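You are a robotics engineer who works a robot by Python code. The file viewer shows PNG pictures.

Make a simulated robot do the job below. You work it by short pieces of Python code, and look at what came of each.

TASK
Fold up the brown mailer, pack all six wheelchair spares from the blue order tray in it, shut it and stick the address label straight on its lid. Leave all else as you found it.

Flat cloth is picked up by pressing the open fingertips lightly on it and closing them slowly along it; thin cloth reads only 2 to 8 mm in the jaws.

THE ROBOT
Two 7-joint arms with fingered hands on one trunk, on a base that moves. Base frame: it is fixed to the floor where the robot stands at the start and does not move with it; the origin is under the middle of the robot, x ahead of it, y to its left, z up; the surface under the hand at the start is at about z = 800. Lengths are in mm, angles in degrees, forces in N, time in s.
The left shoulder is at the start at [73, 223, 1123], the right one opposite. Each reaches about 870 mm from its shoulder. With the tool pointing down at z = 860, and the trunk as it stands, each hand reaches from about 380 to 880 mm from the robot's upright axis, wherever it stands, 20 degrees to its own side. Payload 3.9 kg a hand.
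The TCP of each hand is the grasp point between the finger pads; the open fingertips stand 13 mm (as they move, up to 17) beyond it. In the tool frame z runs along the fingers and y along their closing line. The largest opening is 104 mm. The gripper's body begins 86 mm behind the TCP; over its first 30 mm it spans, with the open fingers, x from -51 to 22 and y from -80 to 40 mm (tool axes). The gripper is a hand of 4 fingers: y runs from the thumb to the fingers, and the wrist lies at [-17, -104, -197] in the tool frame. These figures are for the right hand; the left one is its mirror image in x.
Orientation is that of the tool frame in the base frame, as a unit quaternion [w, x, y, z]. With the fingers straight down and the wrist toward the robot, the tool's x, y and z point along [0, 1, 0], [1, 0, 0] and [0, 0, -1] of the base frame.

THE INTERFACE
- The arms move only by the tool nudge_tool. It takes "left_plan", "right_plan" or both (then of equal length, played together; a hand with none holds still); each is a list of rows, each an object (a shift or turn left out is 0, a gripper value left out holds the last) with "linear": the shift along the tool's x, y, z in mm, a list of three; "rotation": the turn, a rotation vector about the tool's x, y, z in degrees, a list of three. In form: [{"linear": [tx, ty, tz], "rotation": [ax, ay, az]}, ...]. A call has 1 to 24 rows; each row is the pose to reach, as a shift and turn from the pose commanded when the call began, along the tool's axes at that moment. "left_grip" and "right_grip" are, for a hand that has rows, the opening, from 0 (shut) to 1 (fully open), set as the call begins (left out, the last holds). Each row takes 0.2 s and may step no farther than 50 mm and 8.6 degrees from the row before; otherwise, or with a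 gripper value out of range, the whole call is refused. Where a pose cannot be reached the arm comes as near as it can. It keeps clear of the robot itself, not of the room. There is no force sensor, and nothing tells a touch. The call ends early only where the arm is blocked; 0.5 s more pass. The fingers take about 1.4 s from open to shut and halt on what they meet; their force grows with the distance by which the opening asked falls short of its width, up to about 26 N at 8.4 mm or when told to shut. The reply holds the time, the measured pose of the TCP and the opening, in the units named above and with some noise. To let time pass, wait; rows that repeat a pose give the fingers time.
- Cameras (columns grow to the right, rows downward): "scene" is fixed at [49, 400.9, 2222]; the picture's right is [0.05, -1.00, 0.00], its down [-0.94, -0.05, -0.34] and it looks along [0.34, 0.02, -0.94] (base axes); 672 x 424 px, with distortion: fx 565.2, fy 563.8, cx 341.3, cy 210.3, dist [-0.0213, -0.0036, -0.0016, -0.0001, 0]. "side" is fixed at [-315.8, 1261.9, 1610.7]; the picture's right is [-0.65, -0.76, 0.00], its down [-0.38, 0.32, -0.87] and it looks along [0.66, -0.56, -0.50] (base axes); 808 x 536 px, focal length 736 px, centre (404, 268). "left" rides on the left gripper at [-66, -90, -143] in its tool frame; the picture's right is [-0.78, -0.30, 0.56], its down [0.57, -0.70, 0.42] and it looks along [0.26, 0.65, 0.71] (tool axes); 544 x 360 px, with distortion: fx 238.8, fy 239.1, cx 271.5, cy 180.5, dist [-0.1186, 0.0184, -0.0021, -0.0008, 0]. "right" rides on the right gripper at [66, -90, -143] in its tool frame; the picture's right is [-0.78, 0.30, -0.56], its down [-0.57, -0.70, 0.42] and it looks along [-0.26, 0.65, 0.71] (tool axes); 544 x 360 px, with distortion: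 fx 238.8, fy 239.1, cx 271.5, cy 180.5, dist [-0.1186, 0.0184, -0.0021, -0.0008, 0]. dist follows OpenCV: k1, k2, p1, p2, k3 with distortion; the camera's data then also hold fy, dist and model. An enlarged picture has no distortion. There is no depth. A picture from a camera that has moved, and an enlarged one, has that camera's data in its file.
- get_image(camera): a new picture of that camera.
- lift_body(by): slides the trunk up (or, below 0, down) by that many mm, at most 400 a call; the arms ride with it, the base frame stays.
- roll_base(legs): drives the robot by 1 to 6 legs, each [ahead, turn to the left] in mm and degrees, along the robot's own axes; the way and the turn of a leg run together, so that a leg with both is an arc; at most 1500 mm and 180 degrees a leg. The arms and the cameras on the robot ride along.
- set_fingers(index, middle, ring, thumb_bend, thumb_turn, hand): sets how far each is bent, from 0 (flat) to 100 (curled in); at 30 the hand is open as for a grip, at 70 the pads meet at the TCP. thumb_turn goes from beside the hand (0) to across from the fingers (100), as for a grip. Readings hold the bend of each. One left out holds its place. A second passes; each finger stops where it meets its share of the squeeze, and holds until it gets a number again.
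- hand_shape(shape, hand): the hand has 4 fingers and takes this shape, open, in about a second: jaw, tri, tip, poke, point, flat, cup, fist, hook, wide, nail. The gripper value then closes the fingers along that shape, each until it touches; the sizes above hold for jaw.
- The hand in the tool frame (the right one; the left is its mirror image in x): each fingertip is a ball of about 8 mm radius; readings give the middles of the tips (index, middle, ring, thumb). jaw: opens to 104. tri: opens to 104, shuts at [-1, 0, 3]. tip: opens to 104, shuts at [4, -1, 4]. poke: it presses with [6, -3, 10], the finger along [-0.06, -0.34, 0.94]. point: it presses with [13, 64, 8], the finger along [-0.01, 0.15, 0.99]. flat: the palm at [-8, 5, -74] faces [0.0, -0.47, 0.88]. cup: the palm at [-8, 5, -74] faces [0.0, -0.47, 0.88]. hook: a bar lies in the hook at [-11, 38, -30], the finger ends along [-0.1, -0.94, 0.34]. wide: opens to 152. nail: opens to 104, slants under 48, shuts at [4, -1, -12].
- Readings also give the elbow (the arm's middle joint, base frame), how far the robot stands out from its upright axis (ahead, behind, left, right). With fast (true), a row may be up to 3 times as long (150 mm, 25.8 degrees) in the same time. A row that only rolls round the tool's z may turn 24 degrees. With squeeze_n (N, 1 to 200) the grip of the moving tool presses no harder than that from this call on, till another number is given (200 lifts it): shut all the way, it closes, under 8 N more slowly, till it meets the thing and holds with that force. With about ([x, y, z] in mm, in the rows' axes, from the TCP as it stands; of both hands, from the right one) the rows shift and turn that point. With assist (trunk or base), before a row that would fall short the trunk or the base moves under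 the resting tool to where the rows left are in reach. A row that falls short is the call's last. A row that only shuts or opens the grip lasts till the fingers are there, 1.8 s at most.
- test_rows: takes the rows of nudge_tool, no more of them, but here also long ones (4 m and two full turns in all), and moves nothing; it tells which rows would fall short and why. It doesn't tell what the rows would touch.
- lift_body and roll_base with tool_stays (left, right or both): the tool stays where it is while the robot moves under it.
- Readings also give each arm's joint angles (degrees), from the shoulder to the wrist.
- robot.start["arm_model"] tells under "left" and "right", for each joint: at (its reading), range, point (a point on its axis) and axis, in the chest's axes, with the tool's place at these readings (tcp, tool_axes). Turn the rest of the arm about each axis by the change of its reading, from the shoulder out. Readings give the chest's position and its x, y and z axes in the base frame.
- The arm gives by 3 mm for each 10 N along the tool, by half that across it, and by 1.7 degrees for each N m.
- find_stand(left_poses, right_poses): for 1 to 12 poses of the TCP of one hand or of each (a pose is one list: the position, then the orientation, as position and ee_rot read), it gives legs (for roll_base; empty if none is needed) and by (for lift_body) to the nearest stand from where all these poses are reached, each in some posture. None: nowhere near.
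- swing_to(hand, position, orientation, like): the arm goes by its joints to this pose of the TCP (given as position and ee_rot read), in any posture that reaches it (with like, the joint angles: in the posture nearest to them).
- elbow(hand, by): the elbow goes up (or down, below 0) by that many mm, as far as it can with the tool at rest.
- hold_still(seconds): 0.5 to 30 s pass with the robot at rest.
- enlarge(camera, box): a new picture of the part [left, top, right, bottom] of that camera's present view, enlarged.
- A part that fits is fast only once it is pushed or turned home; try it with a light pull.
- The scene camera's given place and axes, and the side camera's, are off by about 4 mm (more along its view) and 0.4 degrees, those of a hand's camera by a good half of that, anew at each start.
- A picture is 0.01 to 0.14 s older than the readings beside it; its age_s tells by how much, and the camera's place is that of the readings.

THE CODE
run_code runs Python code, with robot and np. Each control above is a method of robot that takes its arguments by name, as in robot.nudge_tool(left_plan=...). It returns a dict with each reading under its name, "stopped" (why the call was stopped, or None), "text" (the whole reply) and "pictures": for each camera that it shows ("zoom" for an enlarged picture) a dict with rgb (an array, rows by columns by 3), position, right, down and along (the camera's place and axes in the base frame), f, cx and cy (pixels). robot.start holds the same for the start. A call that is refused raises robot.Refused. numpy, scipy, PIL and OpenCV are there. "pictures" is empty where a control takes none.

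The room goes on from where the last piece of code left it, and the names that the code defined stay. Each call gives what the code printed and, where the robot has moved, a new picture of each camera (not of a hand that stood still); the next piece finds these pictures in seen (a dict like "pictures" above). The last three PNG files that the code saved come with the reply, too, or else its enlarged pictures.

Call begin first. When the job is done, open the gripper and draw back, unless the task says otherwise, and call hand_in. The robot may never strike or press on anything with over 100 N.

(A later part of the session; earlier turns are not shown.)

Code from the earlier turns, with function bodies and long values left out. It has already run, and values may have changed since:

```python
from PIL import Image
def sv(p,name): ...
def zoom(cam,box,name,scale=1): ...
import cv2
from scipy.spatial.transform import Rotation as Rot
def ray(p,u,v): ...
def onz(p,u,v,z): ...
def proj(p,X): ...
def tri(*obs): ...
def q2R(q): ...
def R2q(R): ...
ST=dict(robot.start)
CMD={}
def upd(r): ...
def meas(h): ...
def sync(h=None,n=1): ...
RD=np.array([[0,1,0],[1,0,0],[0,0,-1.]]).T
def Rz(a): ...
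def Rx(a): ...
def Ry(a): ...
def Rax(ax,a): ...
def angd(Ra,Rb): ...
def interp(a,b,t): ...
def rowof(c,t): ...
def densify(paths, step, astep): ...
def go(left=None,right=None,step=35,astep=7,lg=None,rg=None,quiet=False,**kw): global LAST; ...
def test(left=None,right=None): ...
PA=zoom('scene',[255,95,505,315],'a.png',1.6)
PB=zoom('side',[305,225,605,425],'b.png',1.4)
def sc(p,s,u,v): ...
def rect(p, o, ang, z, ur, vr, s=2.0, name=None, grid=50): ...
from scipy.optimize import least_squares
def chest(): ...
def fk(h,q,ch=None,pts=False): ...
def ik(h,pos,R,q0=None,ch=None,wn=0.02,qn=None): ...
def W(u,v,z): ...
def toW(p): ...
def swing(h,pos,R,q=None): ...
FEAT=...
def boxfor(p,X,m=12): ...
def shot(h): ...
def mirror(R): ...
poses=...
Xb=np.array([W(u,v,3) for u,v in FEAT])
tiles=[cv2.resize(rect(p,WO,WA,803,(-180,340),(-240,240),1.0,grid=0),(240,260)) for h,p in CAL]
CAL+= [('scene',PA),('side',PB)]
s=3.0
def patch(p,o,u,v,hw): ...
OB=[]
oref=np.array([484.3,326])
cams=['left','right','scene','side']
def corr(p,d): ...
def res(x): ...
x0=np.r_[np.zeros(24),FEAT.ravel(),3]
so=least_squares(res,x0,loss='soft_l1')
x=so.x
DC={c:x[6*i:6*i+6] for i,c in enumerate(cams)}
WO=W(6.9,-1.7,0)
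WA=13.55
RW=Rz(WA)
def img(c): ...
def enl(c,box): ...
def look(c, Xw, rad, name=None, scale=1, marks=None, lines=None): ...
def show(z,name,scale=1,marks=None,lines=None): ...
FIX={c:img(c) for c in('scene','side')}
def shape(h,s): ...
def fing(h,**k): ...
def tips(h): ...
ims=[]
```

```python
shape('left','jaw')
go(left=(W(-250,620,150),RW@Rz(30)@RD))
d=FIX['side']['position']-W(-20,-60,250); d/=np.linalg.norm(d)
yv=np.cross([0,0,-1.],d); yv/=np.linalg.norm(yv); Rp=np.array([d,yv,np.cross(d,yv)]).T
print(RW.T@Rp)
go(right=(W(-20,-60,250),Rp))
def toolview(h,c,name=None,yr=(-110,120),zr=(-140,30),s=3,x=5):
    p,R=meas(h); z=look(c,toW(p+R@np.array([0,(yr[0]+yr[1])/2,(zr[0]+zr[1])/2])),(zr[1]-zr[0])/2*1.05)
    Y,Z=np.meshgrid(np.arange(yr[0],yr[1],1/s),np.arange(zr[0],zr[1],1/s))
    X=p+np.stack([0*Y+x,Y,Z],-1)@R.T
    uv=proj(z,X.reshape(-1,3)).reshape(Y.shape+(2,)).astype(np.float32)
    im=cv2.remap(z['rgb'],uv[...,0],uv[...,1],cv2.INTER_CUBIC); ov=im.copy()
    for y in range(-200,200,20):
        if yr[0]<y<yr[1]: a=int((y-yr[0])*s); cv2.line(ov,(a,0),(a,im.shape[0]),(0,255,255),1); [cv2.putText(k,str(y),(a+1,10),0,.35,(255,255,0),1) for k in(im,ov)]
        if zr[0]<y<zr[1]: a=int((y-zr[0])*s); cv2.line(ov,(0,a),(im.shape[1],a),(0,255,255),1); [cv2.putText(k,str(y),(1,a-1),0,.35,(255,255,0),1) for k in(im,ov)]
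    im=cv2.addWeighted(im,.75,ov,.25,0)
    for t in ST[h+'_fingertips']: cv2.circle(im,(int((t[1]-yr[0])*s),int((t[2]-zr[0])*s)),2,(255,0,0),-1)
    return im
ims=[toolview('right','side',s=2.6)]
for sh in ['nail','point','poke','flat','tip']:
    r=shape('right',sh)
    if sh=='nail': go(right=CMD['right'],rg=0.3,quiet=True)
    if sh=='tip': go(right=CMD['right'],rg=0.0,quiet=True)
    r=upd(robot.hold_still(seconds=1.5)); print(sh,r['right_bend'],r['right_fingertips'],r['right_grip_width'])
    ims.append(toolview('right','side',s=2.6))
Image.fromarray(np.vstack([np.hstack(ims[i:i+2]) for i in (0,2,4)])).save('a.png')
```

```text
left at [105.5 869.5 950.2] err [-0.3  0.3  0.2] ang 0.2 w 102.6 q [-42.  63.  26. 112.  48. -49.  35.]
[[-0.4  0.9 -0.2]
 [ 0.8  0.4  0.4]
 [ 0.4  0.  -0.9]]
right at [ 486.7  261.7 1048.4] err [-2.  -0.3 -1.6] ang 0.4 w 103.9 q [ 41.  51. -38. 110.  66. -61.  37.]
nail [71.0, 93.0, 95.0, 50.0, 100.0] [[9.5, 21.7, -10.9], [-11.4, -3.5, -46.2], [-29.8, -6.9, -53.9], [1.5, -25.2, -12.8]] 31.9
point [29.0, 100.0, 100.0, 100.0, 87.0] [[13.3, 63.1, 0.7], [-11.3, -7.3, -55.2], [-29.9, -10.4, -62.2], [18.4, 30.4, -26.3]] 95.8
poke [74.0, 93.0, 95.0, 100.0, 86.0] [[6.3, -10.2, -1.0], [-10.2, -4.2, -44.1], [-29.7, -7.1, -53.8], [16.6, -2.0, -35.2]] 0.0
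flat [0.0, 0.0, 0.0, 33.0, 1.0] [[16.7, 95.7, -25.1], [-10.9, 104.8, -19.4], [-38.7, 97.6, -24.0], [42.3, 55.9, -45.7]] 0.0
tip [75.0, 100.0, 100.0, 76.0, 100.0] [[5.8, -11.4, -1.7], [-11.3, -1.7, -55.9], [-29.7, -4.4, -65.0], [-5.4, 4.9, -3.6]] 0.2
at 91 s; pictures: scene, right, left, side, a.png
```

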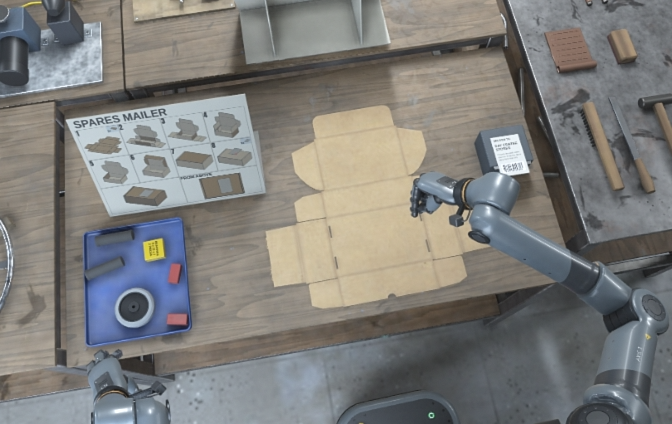

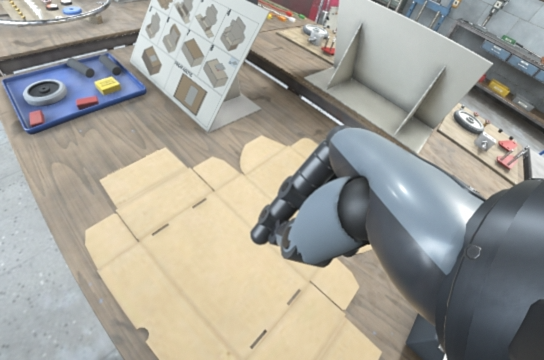

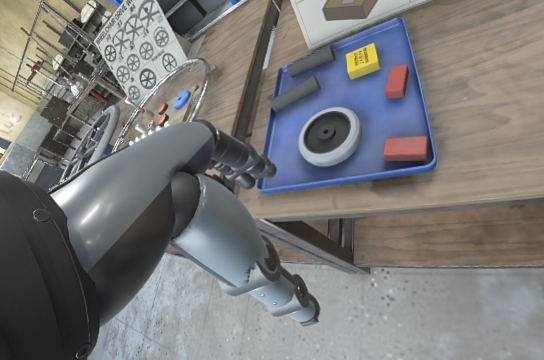

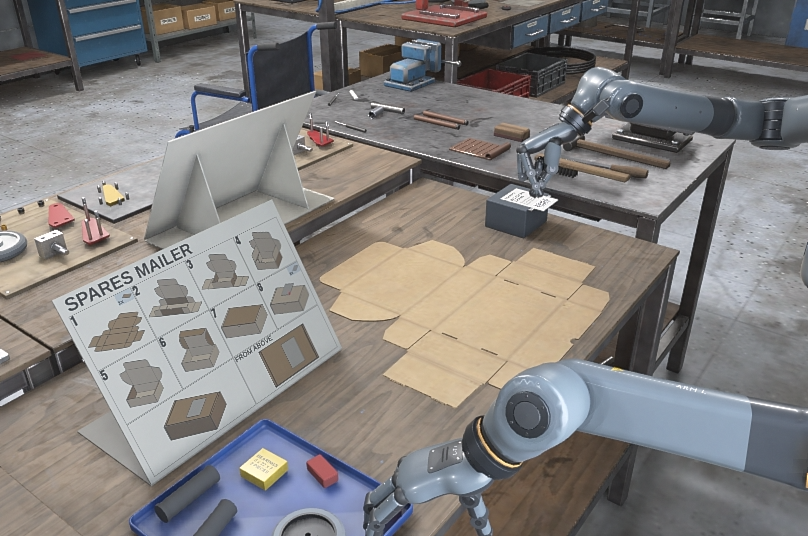

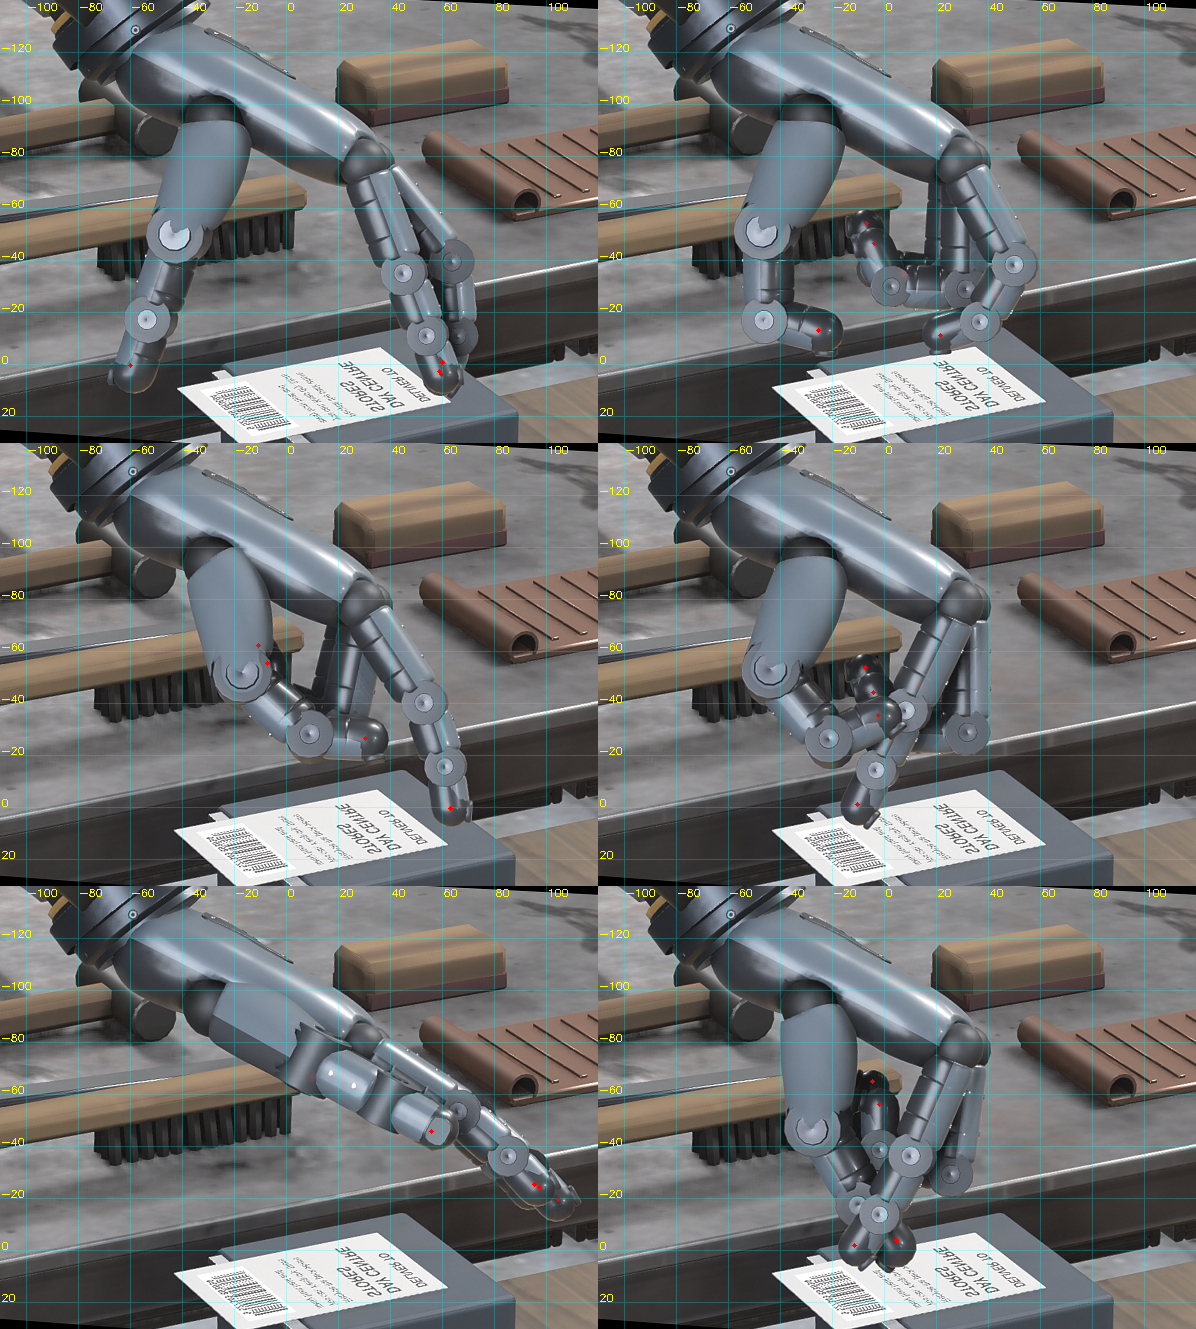

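```python
go(right=CMD['right'],rg=0.5,quiet=True)
shape('right','nail'); 
go(right=(W(-130,230,330),Rp))
ims=[]
for g in (0.42,0.2):
    go(right=CMD['right'],rg=g,quiet=True); r=upd(robot.hold_still(seconds=1.5)); print(r['right_bend'],r['right_fingertips'],r['right_grip_width'])
    ims.append(toolview('right','side',yr=(-70,60),zr=(-45,15),s=9))
Image.fromarray(np.vstack(ims)).save('a.png')
```

```text
right at [ 313.1  519.6 1131.2] err [-0.7  1.5  1.2] ang 0.3 w 97.3 q [ 66.  16. -56. 104.  43. -76.  74.]
[63.0, 93.0, 95.0, 42.0, 100.0] [[10.4, 28.9, -12.3], [-11.2, -3.7, -46.4], [-30.0, -7.1, -53.9], [1.0, -31.0, -13.0]] 43.9
[72.0, 93.0, 95.0, 50.0, 100.0] [[8.8, 16.9, -11.9], [-11.2, -3.7, -46.4], [-30.0, -7.1, -53.9], [1.4, -19.5, -14.6]] 21.4
at 102 s; pictures: scene, right, side, a.png
```

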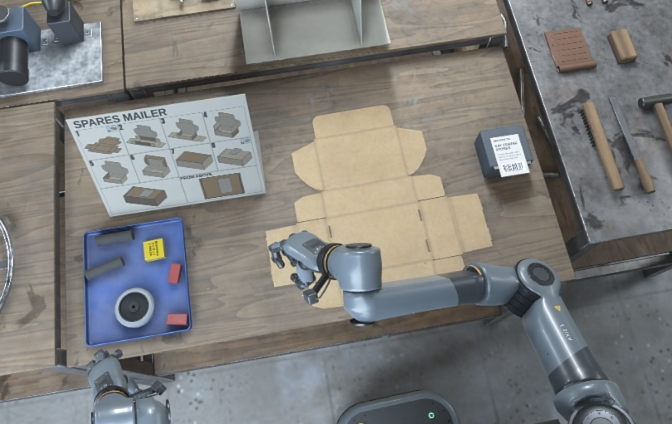

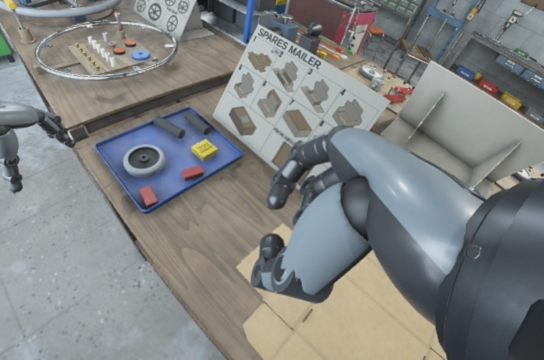

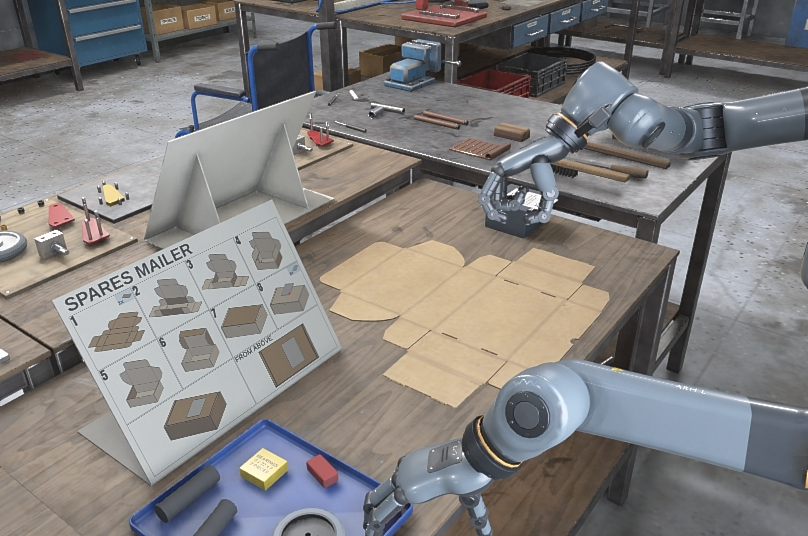

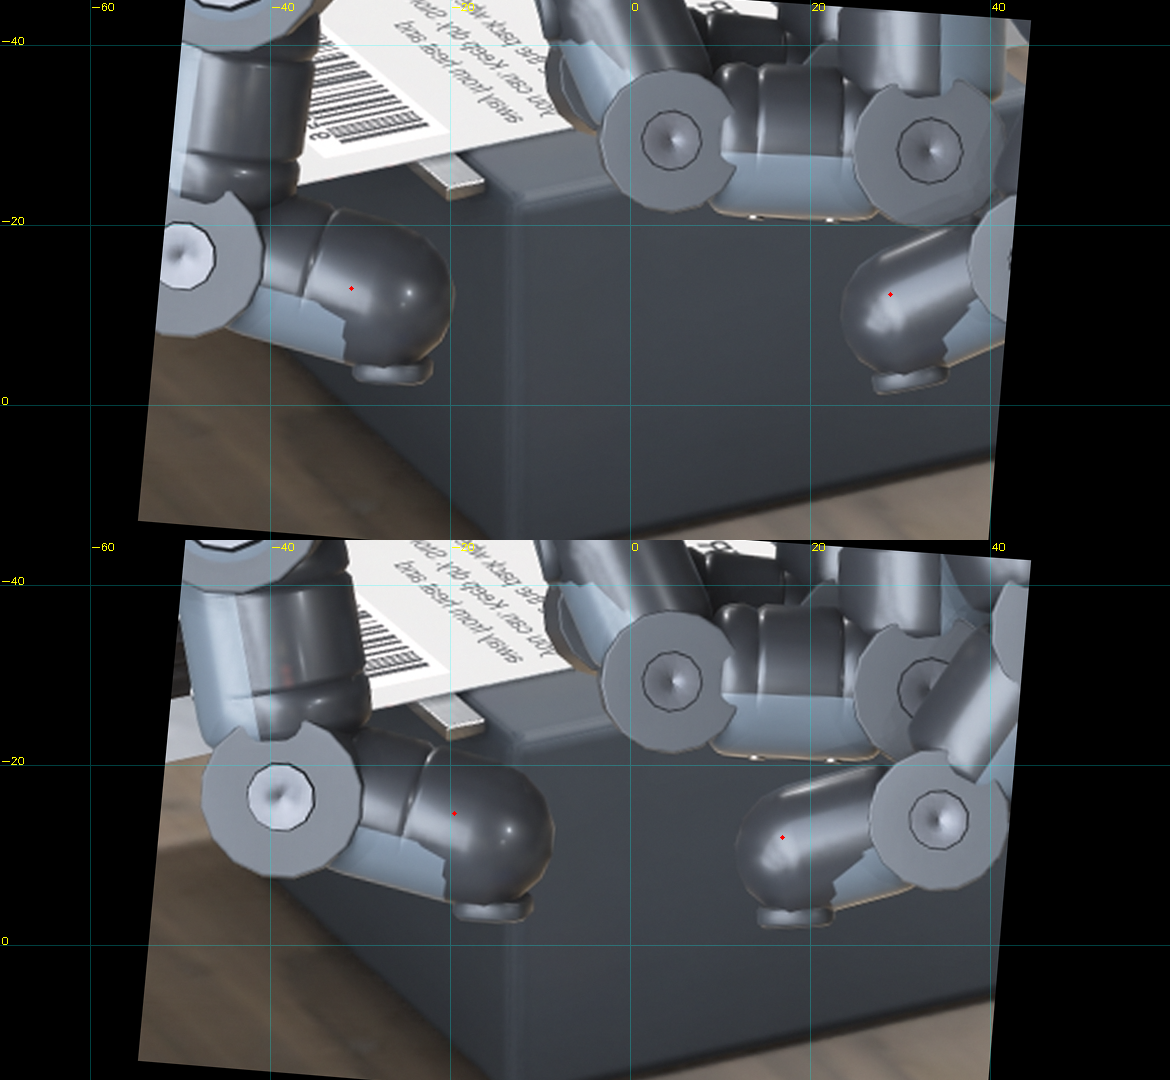

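```python
def P(u,v,z,R=None): return (W(u,v,z),None if R is None else RW@R)
def cur(h): return toW(CMD[h][0]),RW.T@CMD[h][1]
def now(h,n=1):
    ps=[]
    for i in range(n):
        if n>1: upd(robot.hold_still(seconds=0.5))
        ps.append(toW(meas(h)[0]))
    return np.mean(ps,0)
def mv(h,pos=None,R=None,d=None,g=None,**k):
    p0,R0=cur(h); p=np.array(pos,float) if pos is not None else p0
    if d is not None: p=p+np.array(d,float)
    a={h:P(*p,R if R is not None else R0)}
    if g is not None: a['lg' if h=='left' else 'rg']=g
    ok=go(**a,quiet=True,**k); return ok
def rep(h):
    p,R=meas(h); print(h,'W',toW(p),'err',toW(p)-cur(h)[0],'rot',np.degrees(Rot.from_matrix(RW.T@R@cur(h)[1].T).as_rotvec()),'w',ST[h+'_grip_width'],'b',ST[h+'_bend'],'q',np.array(ST[h+'_joint angles']).round())
mv('right',(-140,-200,200),RD); rep('right')
mv('left',(-100,330,200),Rz(-40)@RD)
mv('left',(25,40,80),Rz(-70)@RD); rep('left')
for z in (24,18,16,14,12,10):
    mv('left',(25,40,z),step=15); now('left',2); rep('left'); print(tips('left')[:,2])
```

```text
right W [-142.7 -200.7  200.8] err [-2.7 -0.7  0.8] rot [-0.2  0.   0.1] w 21.4 b [72.0, 93.0, 95.0, 50.0, 100.0] q [ 19.  78. -42. 142.  30. -71.  73.]
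left W [25.8 40.3 77.6] err [ 0.8  0.3 -2.4] rot [-0.1  0.1 -0.2] w 102.6 b [33.0, 30.0, 30.0, 34.0, 98.0] q [ 50.  26. -48.  70.  74. -58. -36.]
left W [25.4 39.2 23.3] err [ 0.4 -0.8 -0.7] rot [-0.1 -0.  -0.1] w 102.6 b [33.0, 30.0, 30.0, 34.0, 98.0] q [ 49.  22. -49.  60.  75. -53. -43.]
[19.7 20.1 23.5 22.3]
left W [27.5 39.6 16.8] err [ 2.5 -0.4 -1.2] rot [-0.1 -0.  -0.1] w 102.6 b [33.0, 30.0, 30.0, 34.0, 98.0] q [ 49.  21. -49.  58.  76. -53. -44.]
[13.2 13.6 17.  15.8]
left W [25.8 39.3 16.1] err [ 0.8 -0.7  0.1] rot [-0.1 -0.  -0.1] w 102.6 b [33.0, 30.0, 30.0, 34.0, 98.0] q [ 49.  21. -49.  58.  76. -53. -44.]
[12.5 12.9 16.3 15.1]
left W [25.3 39.4 14.7] err [ 0.3 -0.6  0.7] rot [-0.2 -0.1  0.1] w 102.7 b [33.0, 30.0, 30.0, 34.0, 98.0] q [ 49.  21. -49.  58.  76. -52. -45.]
[11.2 10.7 15.1 13.5]
left W [27.6 40.9 15.2] err [2.6 0.9 3.2] rot [-0.4 -0.3 -0.1] w 102.6 b [33.0, 30.0, 30.0, 30.0, 98.0] q [ 48.  20. -49.  58.  76. -52. -45.]
[12.  11.7 15.9 13.8]
left W [27.6 40.8 14.3] err [2.6 0.8 4.3] rot [-0.9 -0.5  0.1] w 102.5 b [33.0, 30.0, 30.0, 30.0, 98.0] q [ 48.  20. -49.  57.  76. -52. -46.]
[11.5 12.7 15.5 12.4]
at 121 s; pictures: scene, right, left, side
```

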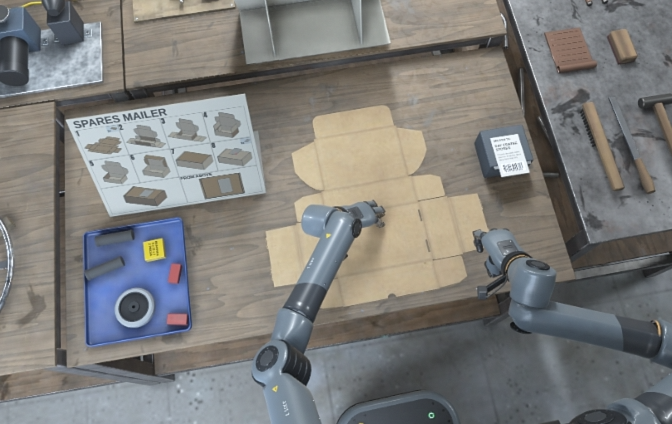

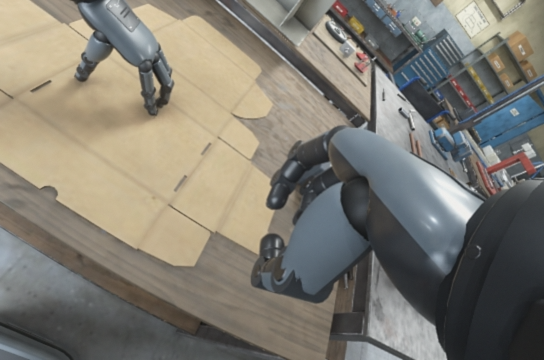

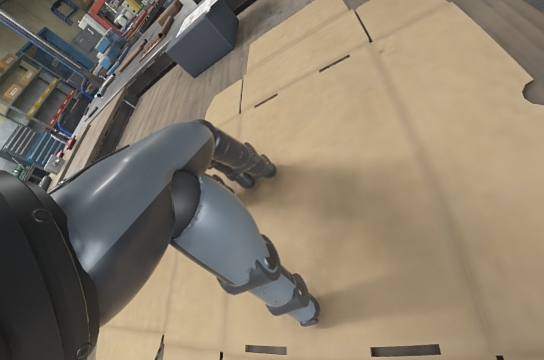

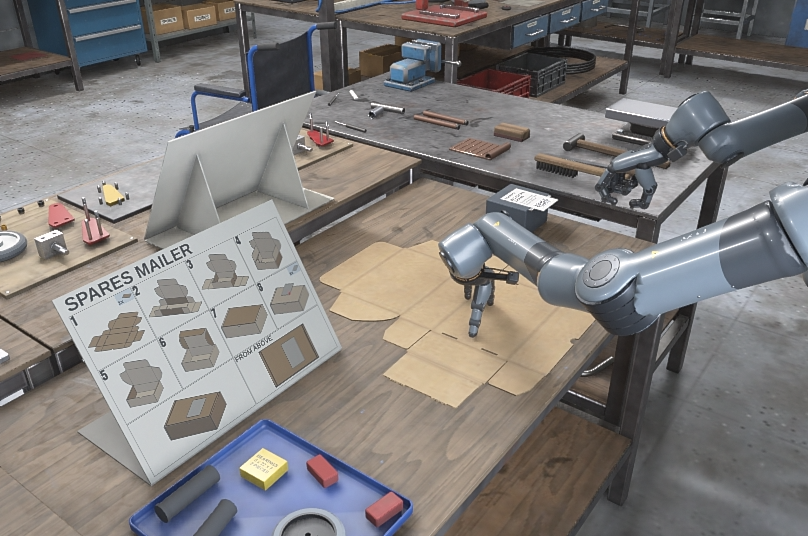

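```python
mv('left',d=(0,0,30)); mv('left',(35,65,40),Rz(-35)@RD); mv('left',(35,65,10.5),step=12); rep('left'); print(tips('left'))
mv('right',(-140,-120,130),RD,g=0.3); robot.hold_still(seconds=1)
r=fing('right',index=0,middle=0,ring=0); r=upd(robot.hold_still(seconds=1)); print(r['right_bend'],r['right_fingertips'])
mv('right',(-156,-70,30),RD); rep('right')
for z in (6,2,0,-2,-4):
    mv('right',(-156,-70,z),step=12); now('right',2); rep('right'); print(tips('right')[3])
z=look('side',(-165,-70,10),45,'a.png')
z=look('right',(-165,-70,10),50,'b.png',1.5)
```

```text
left W [35.5 65.6 14.2] err [0.5 0.6 3.7] rot [-0.5 -0.7  0.1] w 101.8 b [33.0, 31.0, 30.0, 30.0, 98.0] q [ 39.  25. -51.  72.  40. -44.  10.]
[[ 73.7  23.9  11.3]
 [ 90.3  41.5  12.2]
 [103.8  60.5  15.1]
 [-13.3  99.7  12.4]]
[18.0, 46.0, 57.0, 50.0, 100.0] [[14.8, 77.8, -13.7], [-11.2, 44.7, -6.5], [-33.4, 31.9, -13.5], [0.4, -24.0, -12.9]]
right W [-157.   -66.5   31.7] err [-1.   3.5  1.7] rot [-0.3 -0.1  0.1] w 102.1 b [5.0, 21.0, 26.0, 46.0, 100.0] q [ 23.  44. -70. 116.  -1. -74.  83.]
right W [-155.7  -69.7    6.1] err [0.3 0.3 0.1] rot [-0.1 -0.1  0.1] w 106.7 b [0.0, 3.0, 4.0, 42.0, 100.0] q [ 22.  43. -71. 111.  -3. -70.  84.]
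[-180.7  -67.5   18.7]
right W [-156.8  -69.6    2.1] err [-0.8  0.4  0.1] rot [-0.1 -0.1  0.1] w 106.7 b [0.0, 0.0, 0.0, 42.0, 100.0] q [ 22.  42. -71. 111.  -4. -70.  84.]
[-181.8  -67.4   14.7]
right W [-157.2  -69.     0.7] err [-1.2  1.   0.7] rot [-0.1 -0.1  0.1] w 106.6 b [0.0, 0.0, 0.0, 42.0, 100.0] q [ 22.  42. -71. 110.  -4. -69.  84.]
[-181.2  -67.9   14.7]
right W [-155.3  -71.1   -1.9] err [ 0.7 -1.1  0.1] rot [-0.1 -0.1  0.1] w 106.6 b [0.0, 0.0, 0.0, 42.0, 100.0] q [ 23.  43. -72. 110.  -3. -69.  85.]
[-179.2  -70.    12.1]
right W [-156.6  -69.    -4. ] err [-0.6  1.   0. ] rot [-0.1 -0.1  0.1] w 106.6 b [0.0, 0.0, 0.0, 42.0, 100.0] q [ 23.  42. -72. 110.  -4. -69.  85.]
[-180.6  -67.9   10. ]
at 139 s; pictures: scene, right, left, side, a.png, b.png
```

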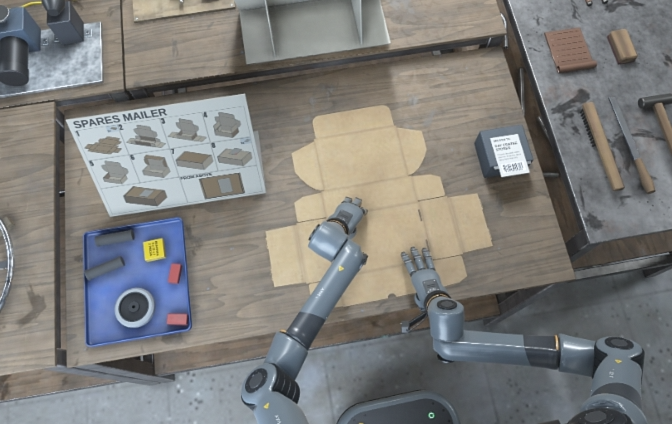

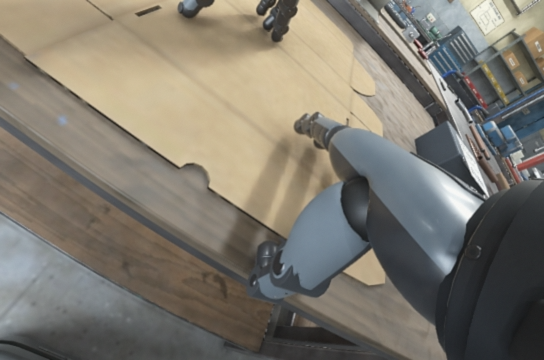

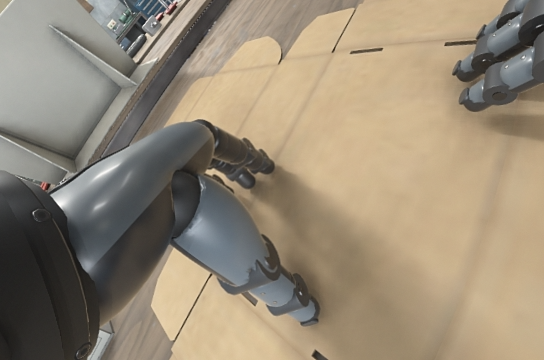

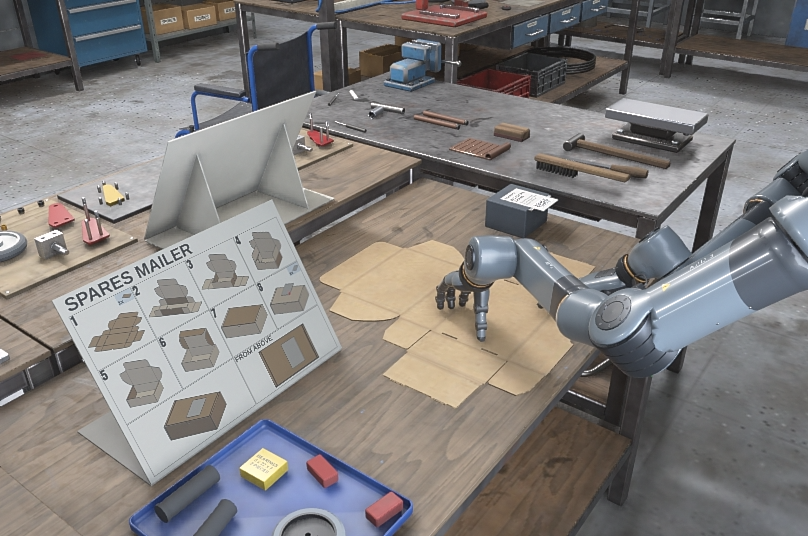

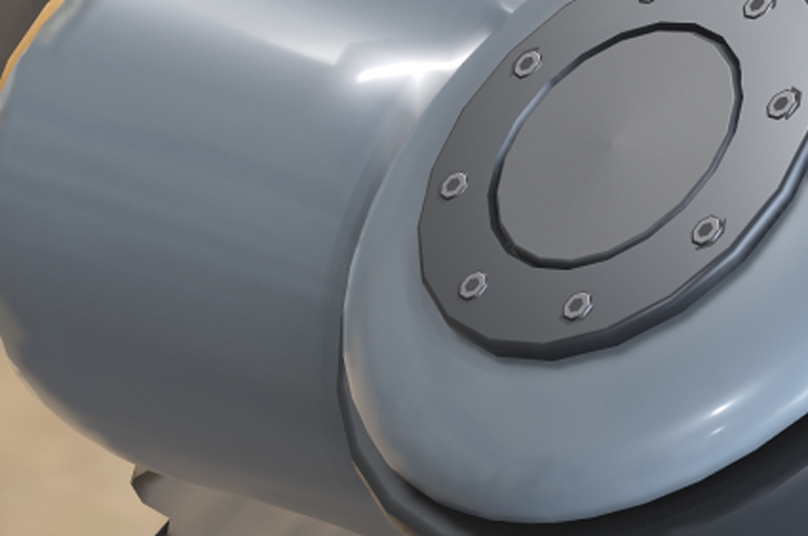

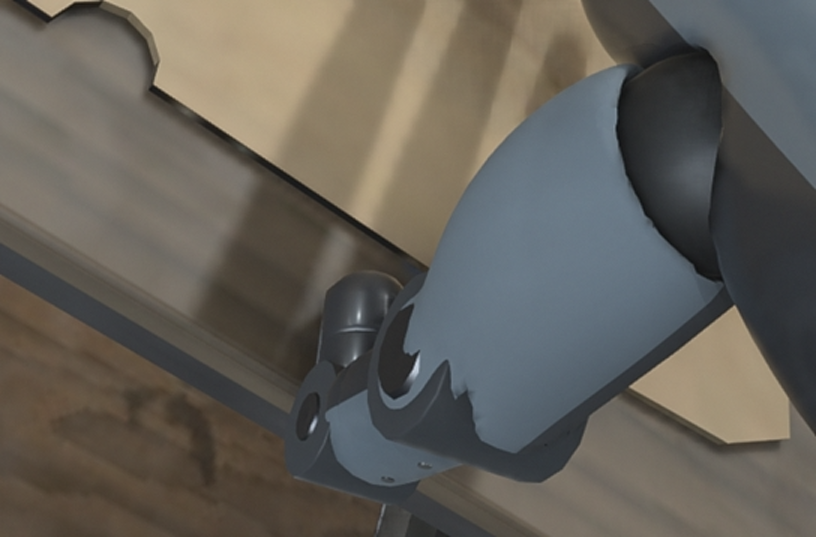

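```python
def strip(ims,name,cols=2,size=None):
    ims=[i['rgb'] if isinstance(i,dict) else i for i in ims]
    size=size or (ims[0].shape[1],ims[0].shape[0]); ims=[cv2.resize(i,size,interpolation=cv2.INTER_AREA) for i in ims]
    while len(ims)%cols: ims.append(ims[0]*0)
    Image.fromarray(np.vstack([np.hstack(ims[i:i+cols]) for i in range(0,len(ims),cols)])).save(name)
ims=[]
for u in (-156,-145,-141,-137):
    mv('right',(u,-70,-6),step=4); now('right',1); rep('right'); print(tips('right')[3])
    ims.append(look('right',(-160,-50,3),35))
strip(ims,'a.png')
```

```text
right W [-155.4  -70.    -4.8] err [ 0.6 -0.   1.2] rot [-0.1 -0.1  0.1] w 106.6 b [0.0, 0.0, 0.0, 42.0, 100.0] q [ 23.  42. -72. 109.  -4. -69.  85.]
[-179.2  -69.8    9.3]
right W [-144.7  -69.8   -5.9] err [0.3 0.2 0.1] rot [-0.2  0.   0.1] w 106.6 b [0.0, 0.0, 0.0, 42.0, 100.0] q [ 24.  42. -71. 108.  -2. -68.  84.]
[-169.8  -67.8    8.1]
right W [-139.6  -70.    -5.5] err [1.4 0.  0.5] rot [-0.2  0.   0.1] w 107.7 b [0.0, 0.0, 0.0, 42.0, 100.0] q [ 24.  42. -71. 107.  -2. -68.  84.]
[-165.7  -70.     7.8]
right W [-138.5  -71.3   -5.3] err [-1.5 -1.3  0.7] rot [-0.2  0.   0. ] w 108.7 b [0.0, 0.0, 0.0, 42.0, 100.0] q [ 24.  41. -71. 107.  -2. -68.  84.]
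[-164.9  -71.     7.6]
at 142 s; pictures: scene, right, side, a.png
```

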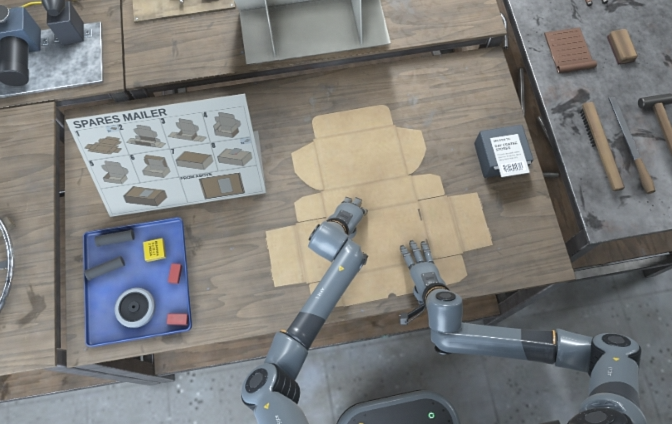

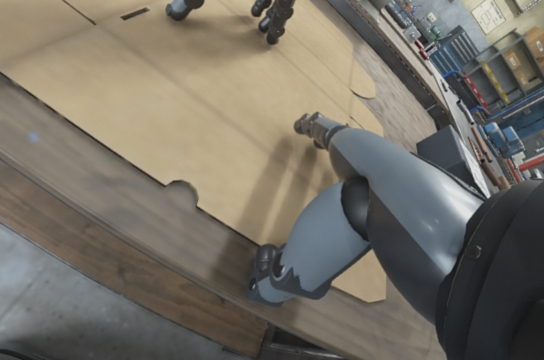

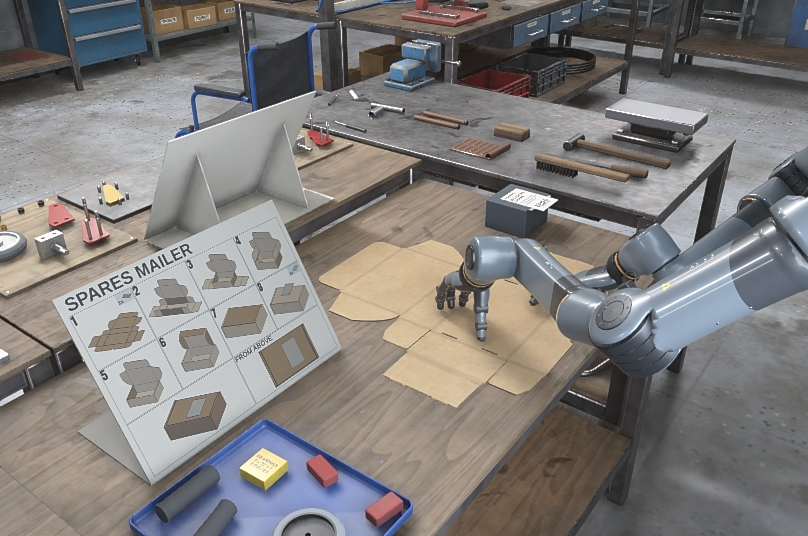

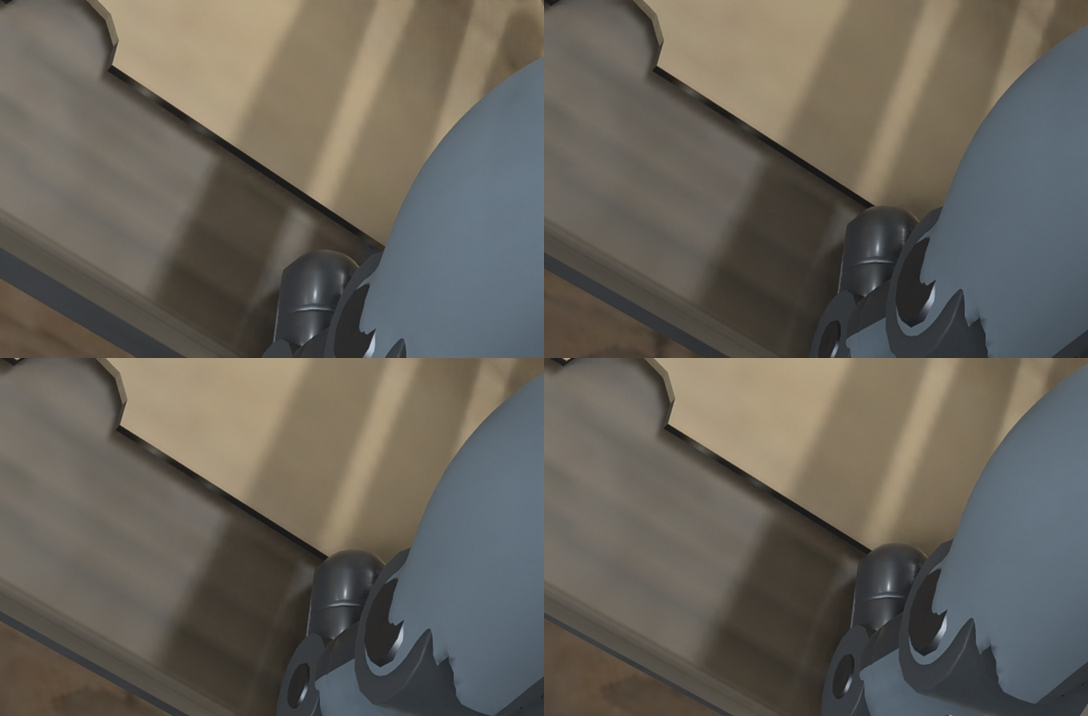

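```python
ims=[]
for u,z in ((-137,-2),(-136.5,3),(-135.5,9),(-134,15)):
    mv('right',(u,-70,z),step=2.5); rep('right'); print(tips('right')[3])
    ims.append(look('right',(-160,-50,3),35))
strip(ims,'a.png')
```

```text
right W [-136.4  -70.9   -2.2] err [ 0.6 -0.9 -0.2] rot [-0.1 -0.1  0.1] w 108.4 b [0.0, 0.0, 0.0, 42.0, 100.0] q [ 24.  42. -70. 107.  -2. -68.  83.]
[-162.9  -70.7   10.7]
right W [-135.4  -71.4    2.3] err [ 1.1 -1.4 -0.7] rot [-0.2  0.   0. ] w 108.9 b [0.0, 0.0, 0.0, 42.0, 100.0] q [ 24.  42. -70. 108.  -1. -68.  83.]
[-161.9  -71.1   15.2]
right W [-134.7  -71.     9.5] err [ 0.8 -1.   0.5] rot [-0.1 -0.1  0.1] w 107.2 b [0.0, 0.0, 0.0, 42.0, 100.0] q [ 25.  42. -70. 109.  -0. -69.  82.]
[-160.5  -69.4   22.4]
right W [-132.8  -70.1   15.7] err [ 1.2 -0.1  0.7] rot [-0.1 -0.1  0. ] w 107.2 b [0.0, 0.0, 0.0, 42.0, 100.0] q [ 25.  42. -69. 110.   0. -70.  82.]
[-158.7  -68.5   28.6]
at 146 s; pictures: scene, right, side, a.png
```

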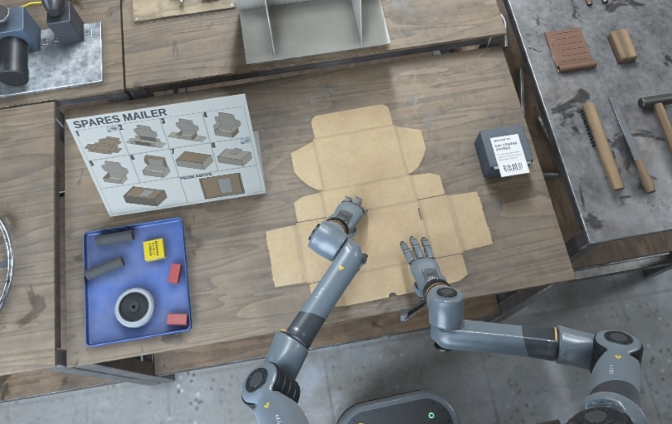

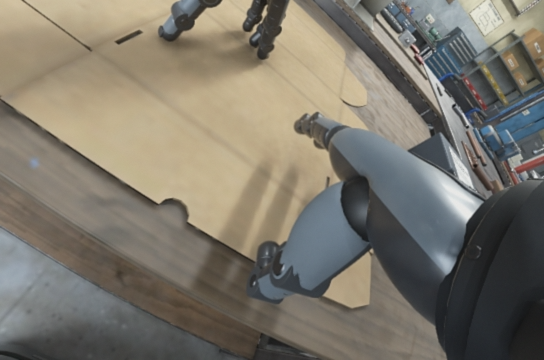

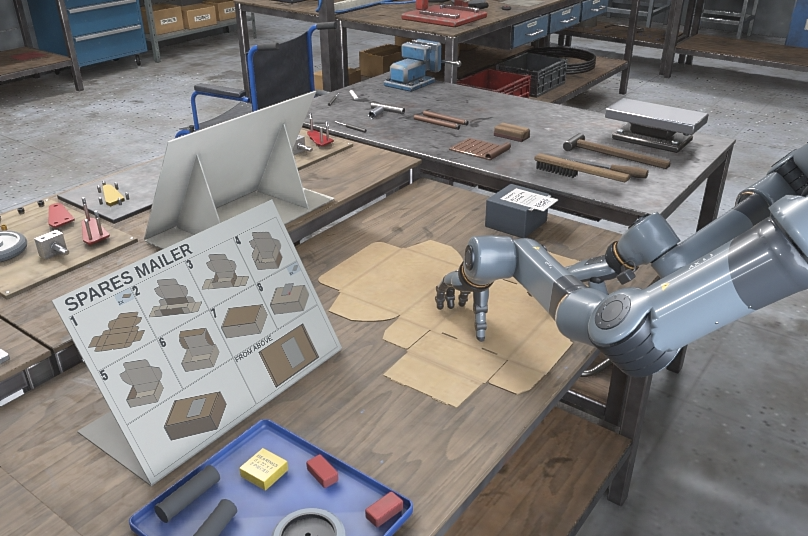

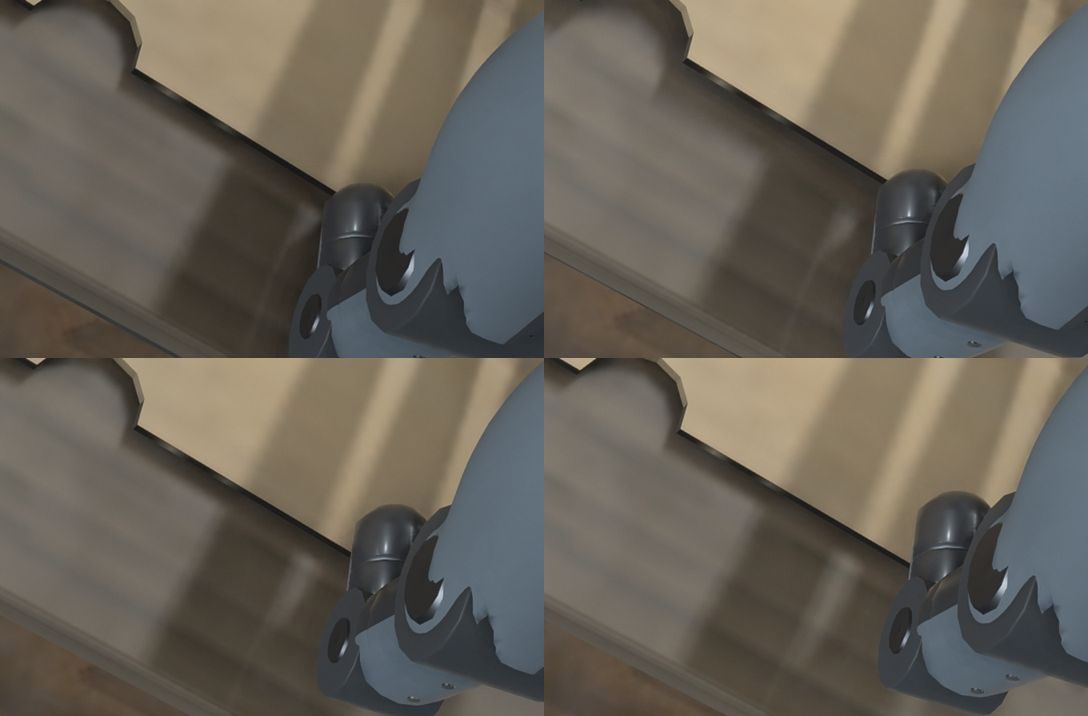

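```python
# panels: name: (parent, hinge point (u,v), fold axis, outline)
def mkpan():
    Pn={'base':(None,None,None,[(81,126.5),(-81,126.5),(-81,-126.5),(81,-126.5)])}
    Pn['F']=('base',(-81,0),(0,1,0),[(-81,125),(-158.5,125),(-158.5,11),(-148,0),(-158.5,-11),(-158.5,-125),(-81,-125)])
    Pn['B']=('base',(81,0),(0,-1,0),[(81,125),(159,125),(159,-125),(81,-125)])
    Pn['lid']=('B',(160.5,0),(0,-1,0),[(160.5,116.5),(318.5,116.5),(318.5,-116.5),(160.5,-116.5)])
    Pn['T']=('lid',(318.5,0),(0,-1,0),[(318.5,112),(370,112),(384,106),(389.5,92),(389.5,-92),(384,-106),(370,-112),(318.5,-112)])
    for n,s in(('L',1),('R',-1)):
        m=lambda L:[(u,s*v) for u,v in L]
        Pn['eF'+n]=('F',(0,s*124),(s,0,0),m([(-85,124),(-85,200),(-88,202),(-141,202),(-153,178),(-157,124)]))
        Pn['eB'+n]=('B',(0,s*124),(s,0,0),m([(85,124),(85,200),(88,202),(141,202),(153,178),(157,124)]))
        Pn['S'+n]=('base',(0,s*126.5),(s,0,0),m([(82,126.5),(82,205),(-82,205),(-82,126.5)]))
        Pn['t'+n]=('S'+n,(0,s*205),(s,0,0),m([(78.5,205),(78.5,212),(-78.5,212),(-78.5,205)]))
        Pn['I'+n]=('t'+n,(0,s*212),(s,0,0),m([(78.5,212),(75.5,288),(58,288),(58,292),(28,292),(28,288),(-28,288),(-28,292),(-58,292),(-58,288),(-75.5,288),(-78.5,212)]))
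        Pn['f'+n]=('lid',(0,s*116),(s,0,0),m([(163,116),(164,130),(180,153),(228,185),(287,185),(311,116)]))
    return Pn
PAN=mkpan()
BX=dict(u=0,v=0,yaw=0,z=0,pitch=0,roll=0,**{k:0 for k in PAN if k!='base'})
def ptf(n,B):
    if n=='base': return Rz(B['yaw'])@Ry(B['pitch'])@Rx(B['roll']),np.array([B['u'],B['v'],B['z']],float)
    par,hp,ax,_=PAN[n]; R,t=ptf(par,B); h=np.array([hp[0],hp[1],1.5]); Ri=Rax(ax,B[n])
    return R@Ri,R@(h-Ri@h)+t
def bp(n,u,v,z=3,B=None):
    R,t=ptf(n,B or BX); return R@np.array([u,v,z],float)+t
def wire(B=None,names=None,z=3):
    B=B or BX; L=[]
    for n in names or PAN:
        o=PAN[n][3]; L.append([bp(n,u,v,z,B) for u,v in o+o[:1]])
    return L
def fitbox(obs,free,B=None,prior=0.02):
    # obs: (pic,scale,px,py,panel,u,v,z)
    B=dict(B or BX); x0=np.array([B[k] for k in free],float)
    def f(x):
        b=dict(B,**dict(zip(free,x))); r=[]
        for p,s,px,py,n,u,v,z in obs:
            X=W(*bp(n,u,v,z,b)); r+=list((proj(p,X)[0]-[(px+.5)/s-.5,(py+.5)/s-.5])/p['f']*np.linalg.norm(X-p['position']))
        return np.r_[r,prior*(x-x0)]
    so=least_squares(f,x0); B.update(zip(free,map(float,so.x)))
    print({k:round(B[k],1) for k in free},'res',so.fun[:-len(free)].round(1)); return B
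def top(name='a.png',ur=(-230,430),vr=(-330,330),s=1.6,z=3,wires=True):
    X=np.array([W(u,v,z) for u in ur for v in vr]); p=enl('scene',boxfor(FIX['scene'],X,0))
    im=rect(p,WO,WA,800+z,ur,vr,s,grid=50)
    if wires:
        for L in wire():
            pts=[toW(onz(p,*proj(p,W(*x))[0],800+z)) for x in L]
            cv2.polylines(im,[np.array([[(vr[1]-q[1])*s*8,(ur[1]-q[0])*s*8] for q in pts]).round().astype(np.int32)],False,(255,0,0),1,cv2.LINE_AA,3)
    Image.fromarray(im).save(name); return p
BX.update(u=3,v=0,yaw=1.3)
top()
zr=look('right',(-155,0,3),30,'b.png',1.5,lines=wire())
zl=look('left',(-155,0,3),30,'c.png',1.5,lines=wire())
```

```text
Traceback (most recent call last):
  File "code25", line 52, in <module>
    zl=look('left',(-155,0,3),30,'c.png',1.5,lines=wire())
  File "code18", line 10, in look
    z=enl(c,b)
  File "code18", line 4, in enl
    def enl(c,box): return corr(robot.enlarge(camera=c,box=[int(round(b)) for b in box])['pictures']['zoom'],DC[c])
                                ~~~~~~~~~~~~~^^^^^^^^^^^^^^^^^^^^^^^^^^^^^^^^^^^^^^^^^^^
Refused: 938 is not a number from 0 to 544
at 146 s; pictures: a.png, b.png
```

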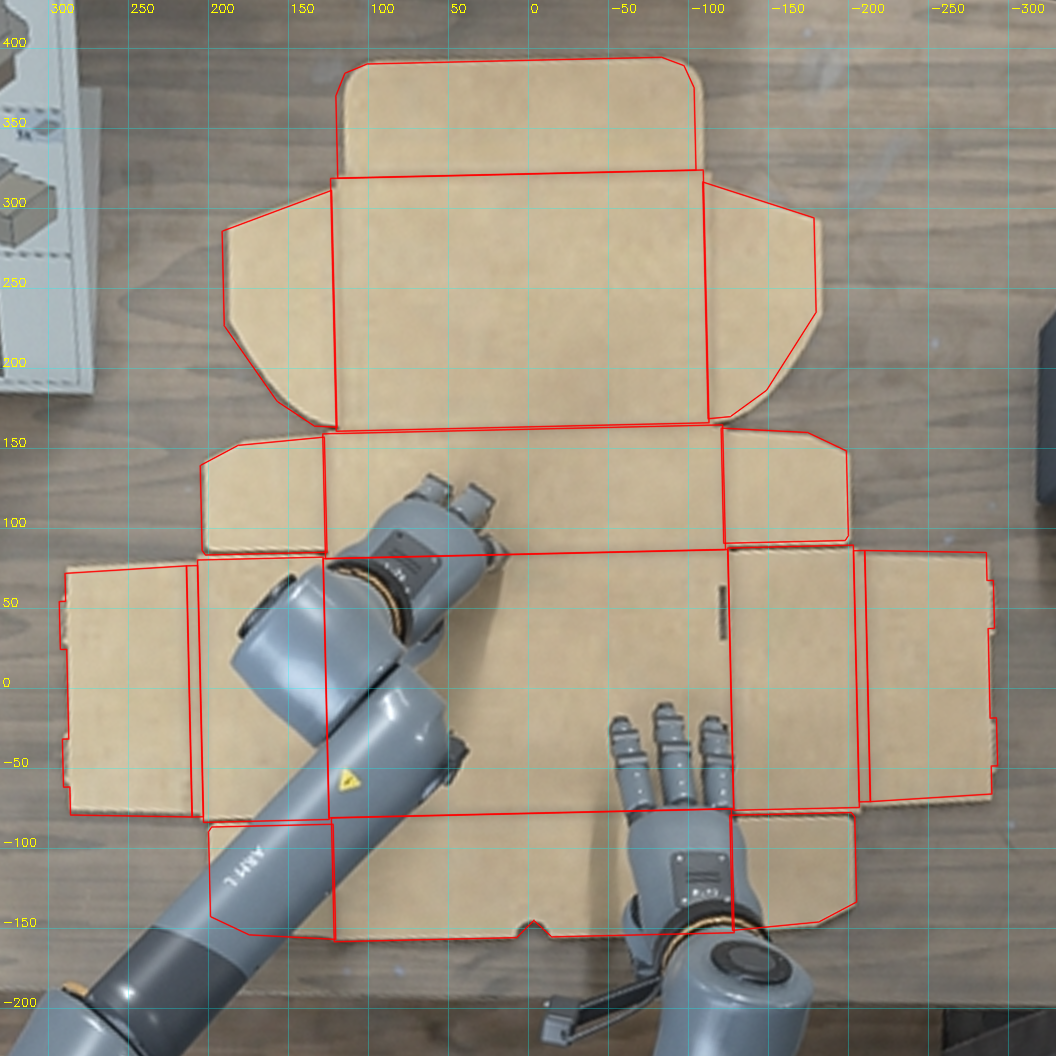

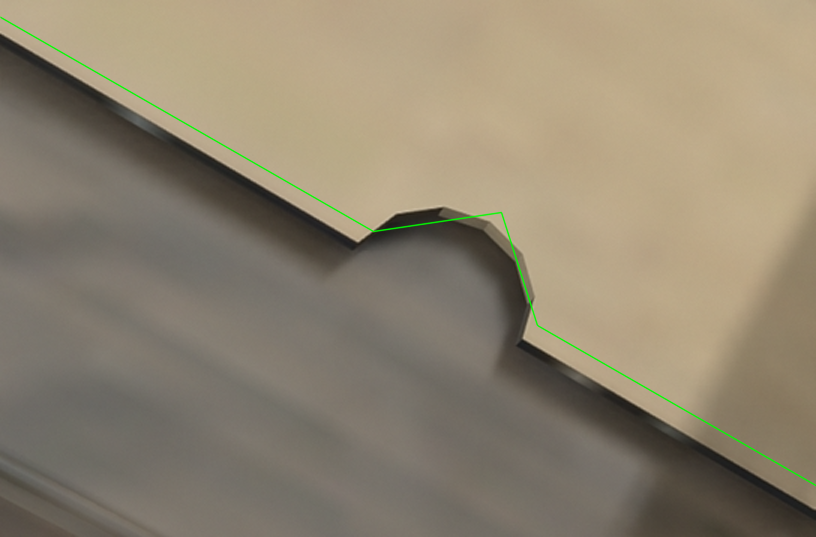

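```python
zs=look('scene',(-120,-20,3),110,'a.png',1.6)
zr2=look('right',(-120,60,3),110,'b.png',2)
```

```text
at 146 s; pictures: a.png, b.png
```

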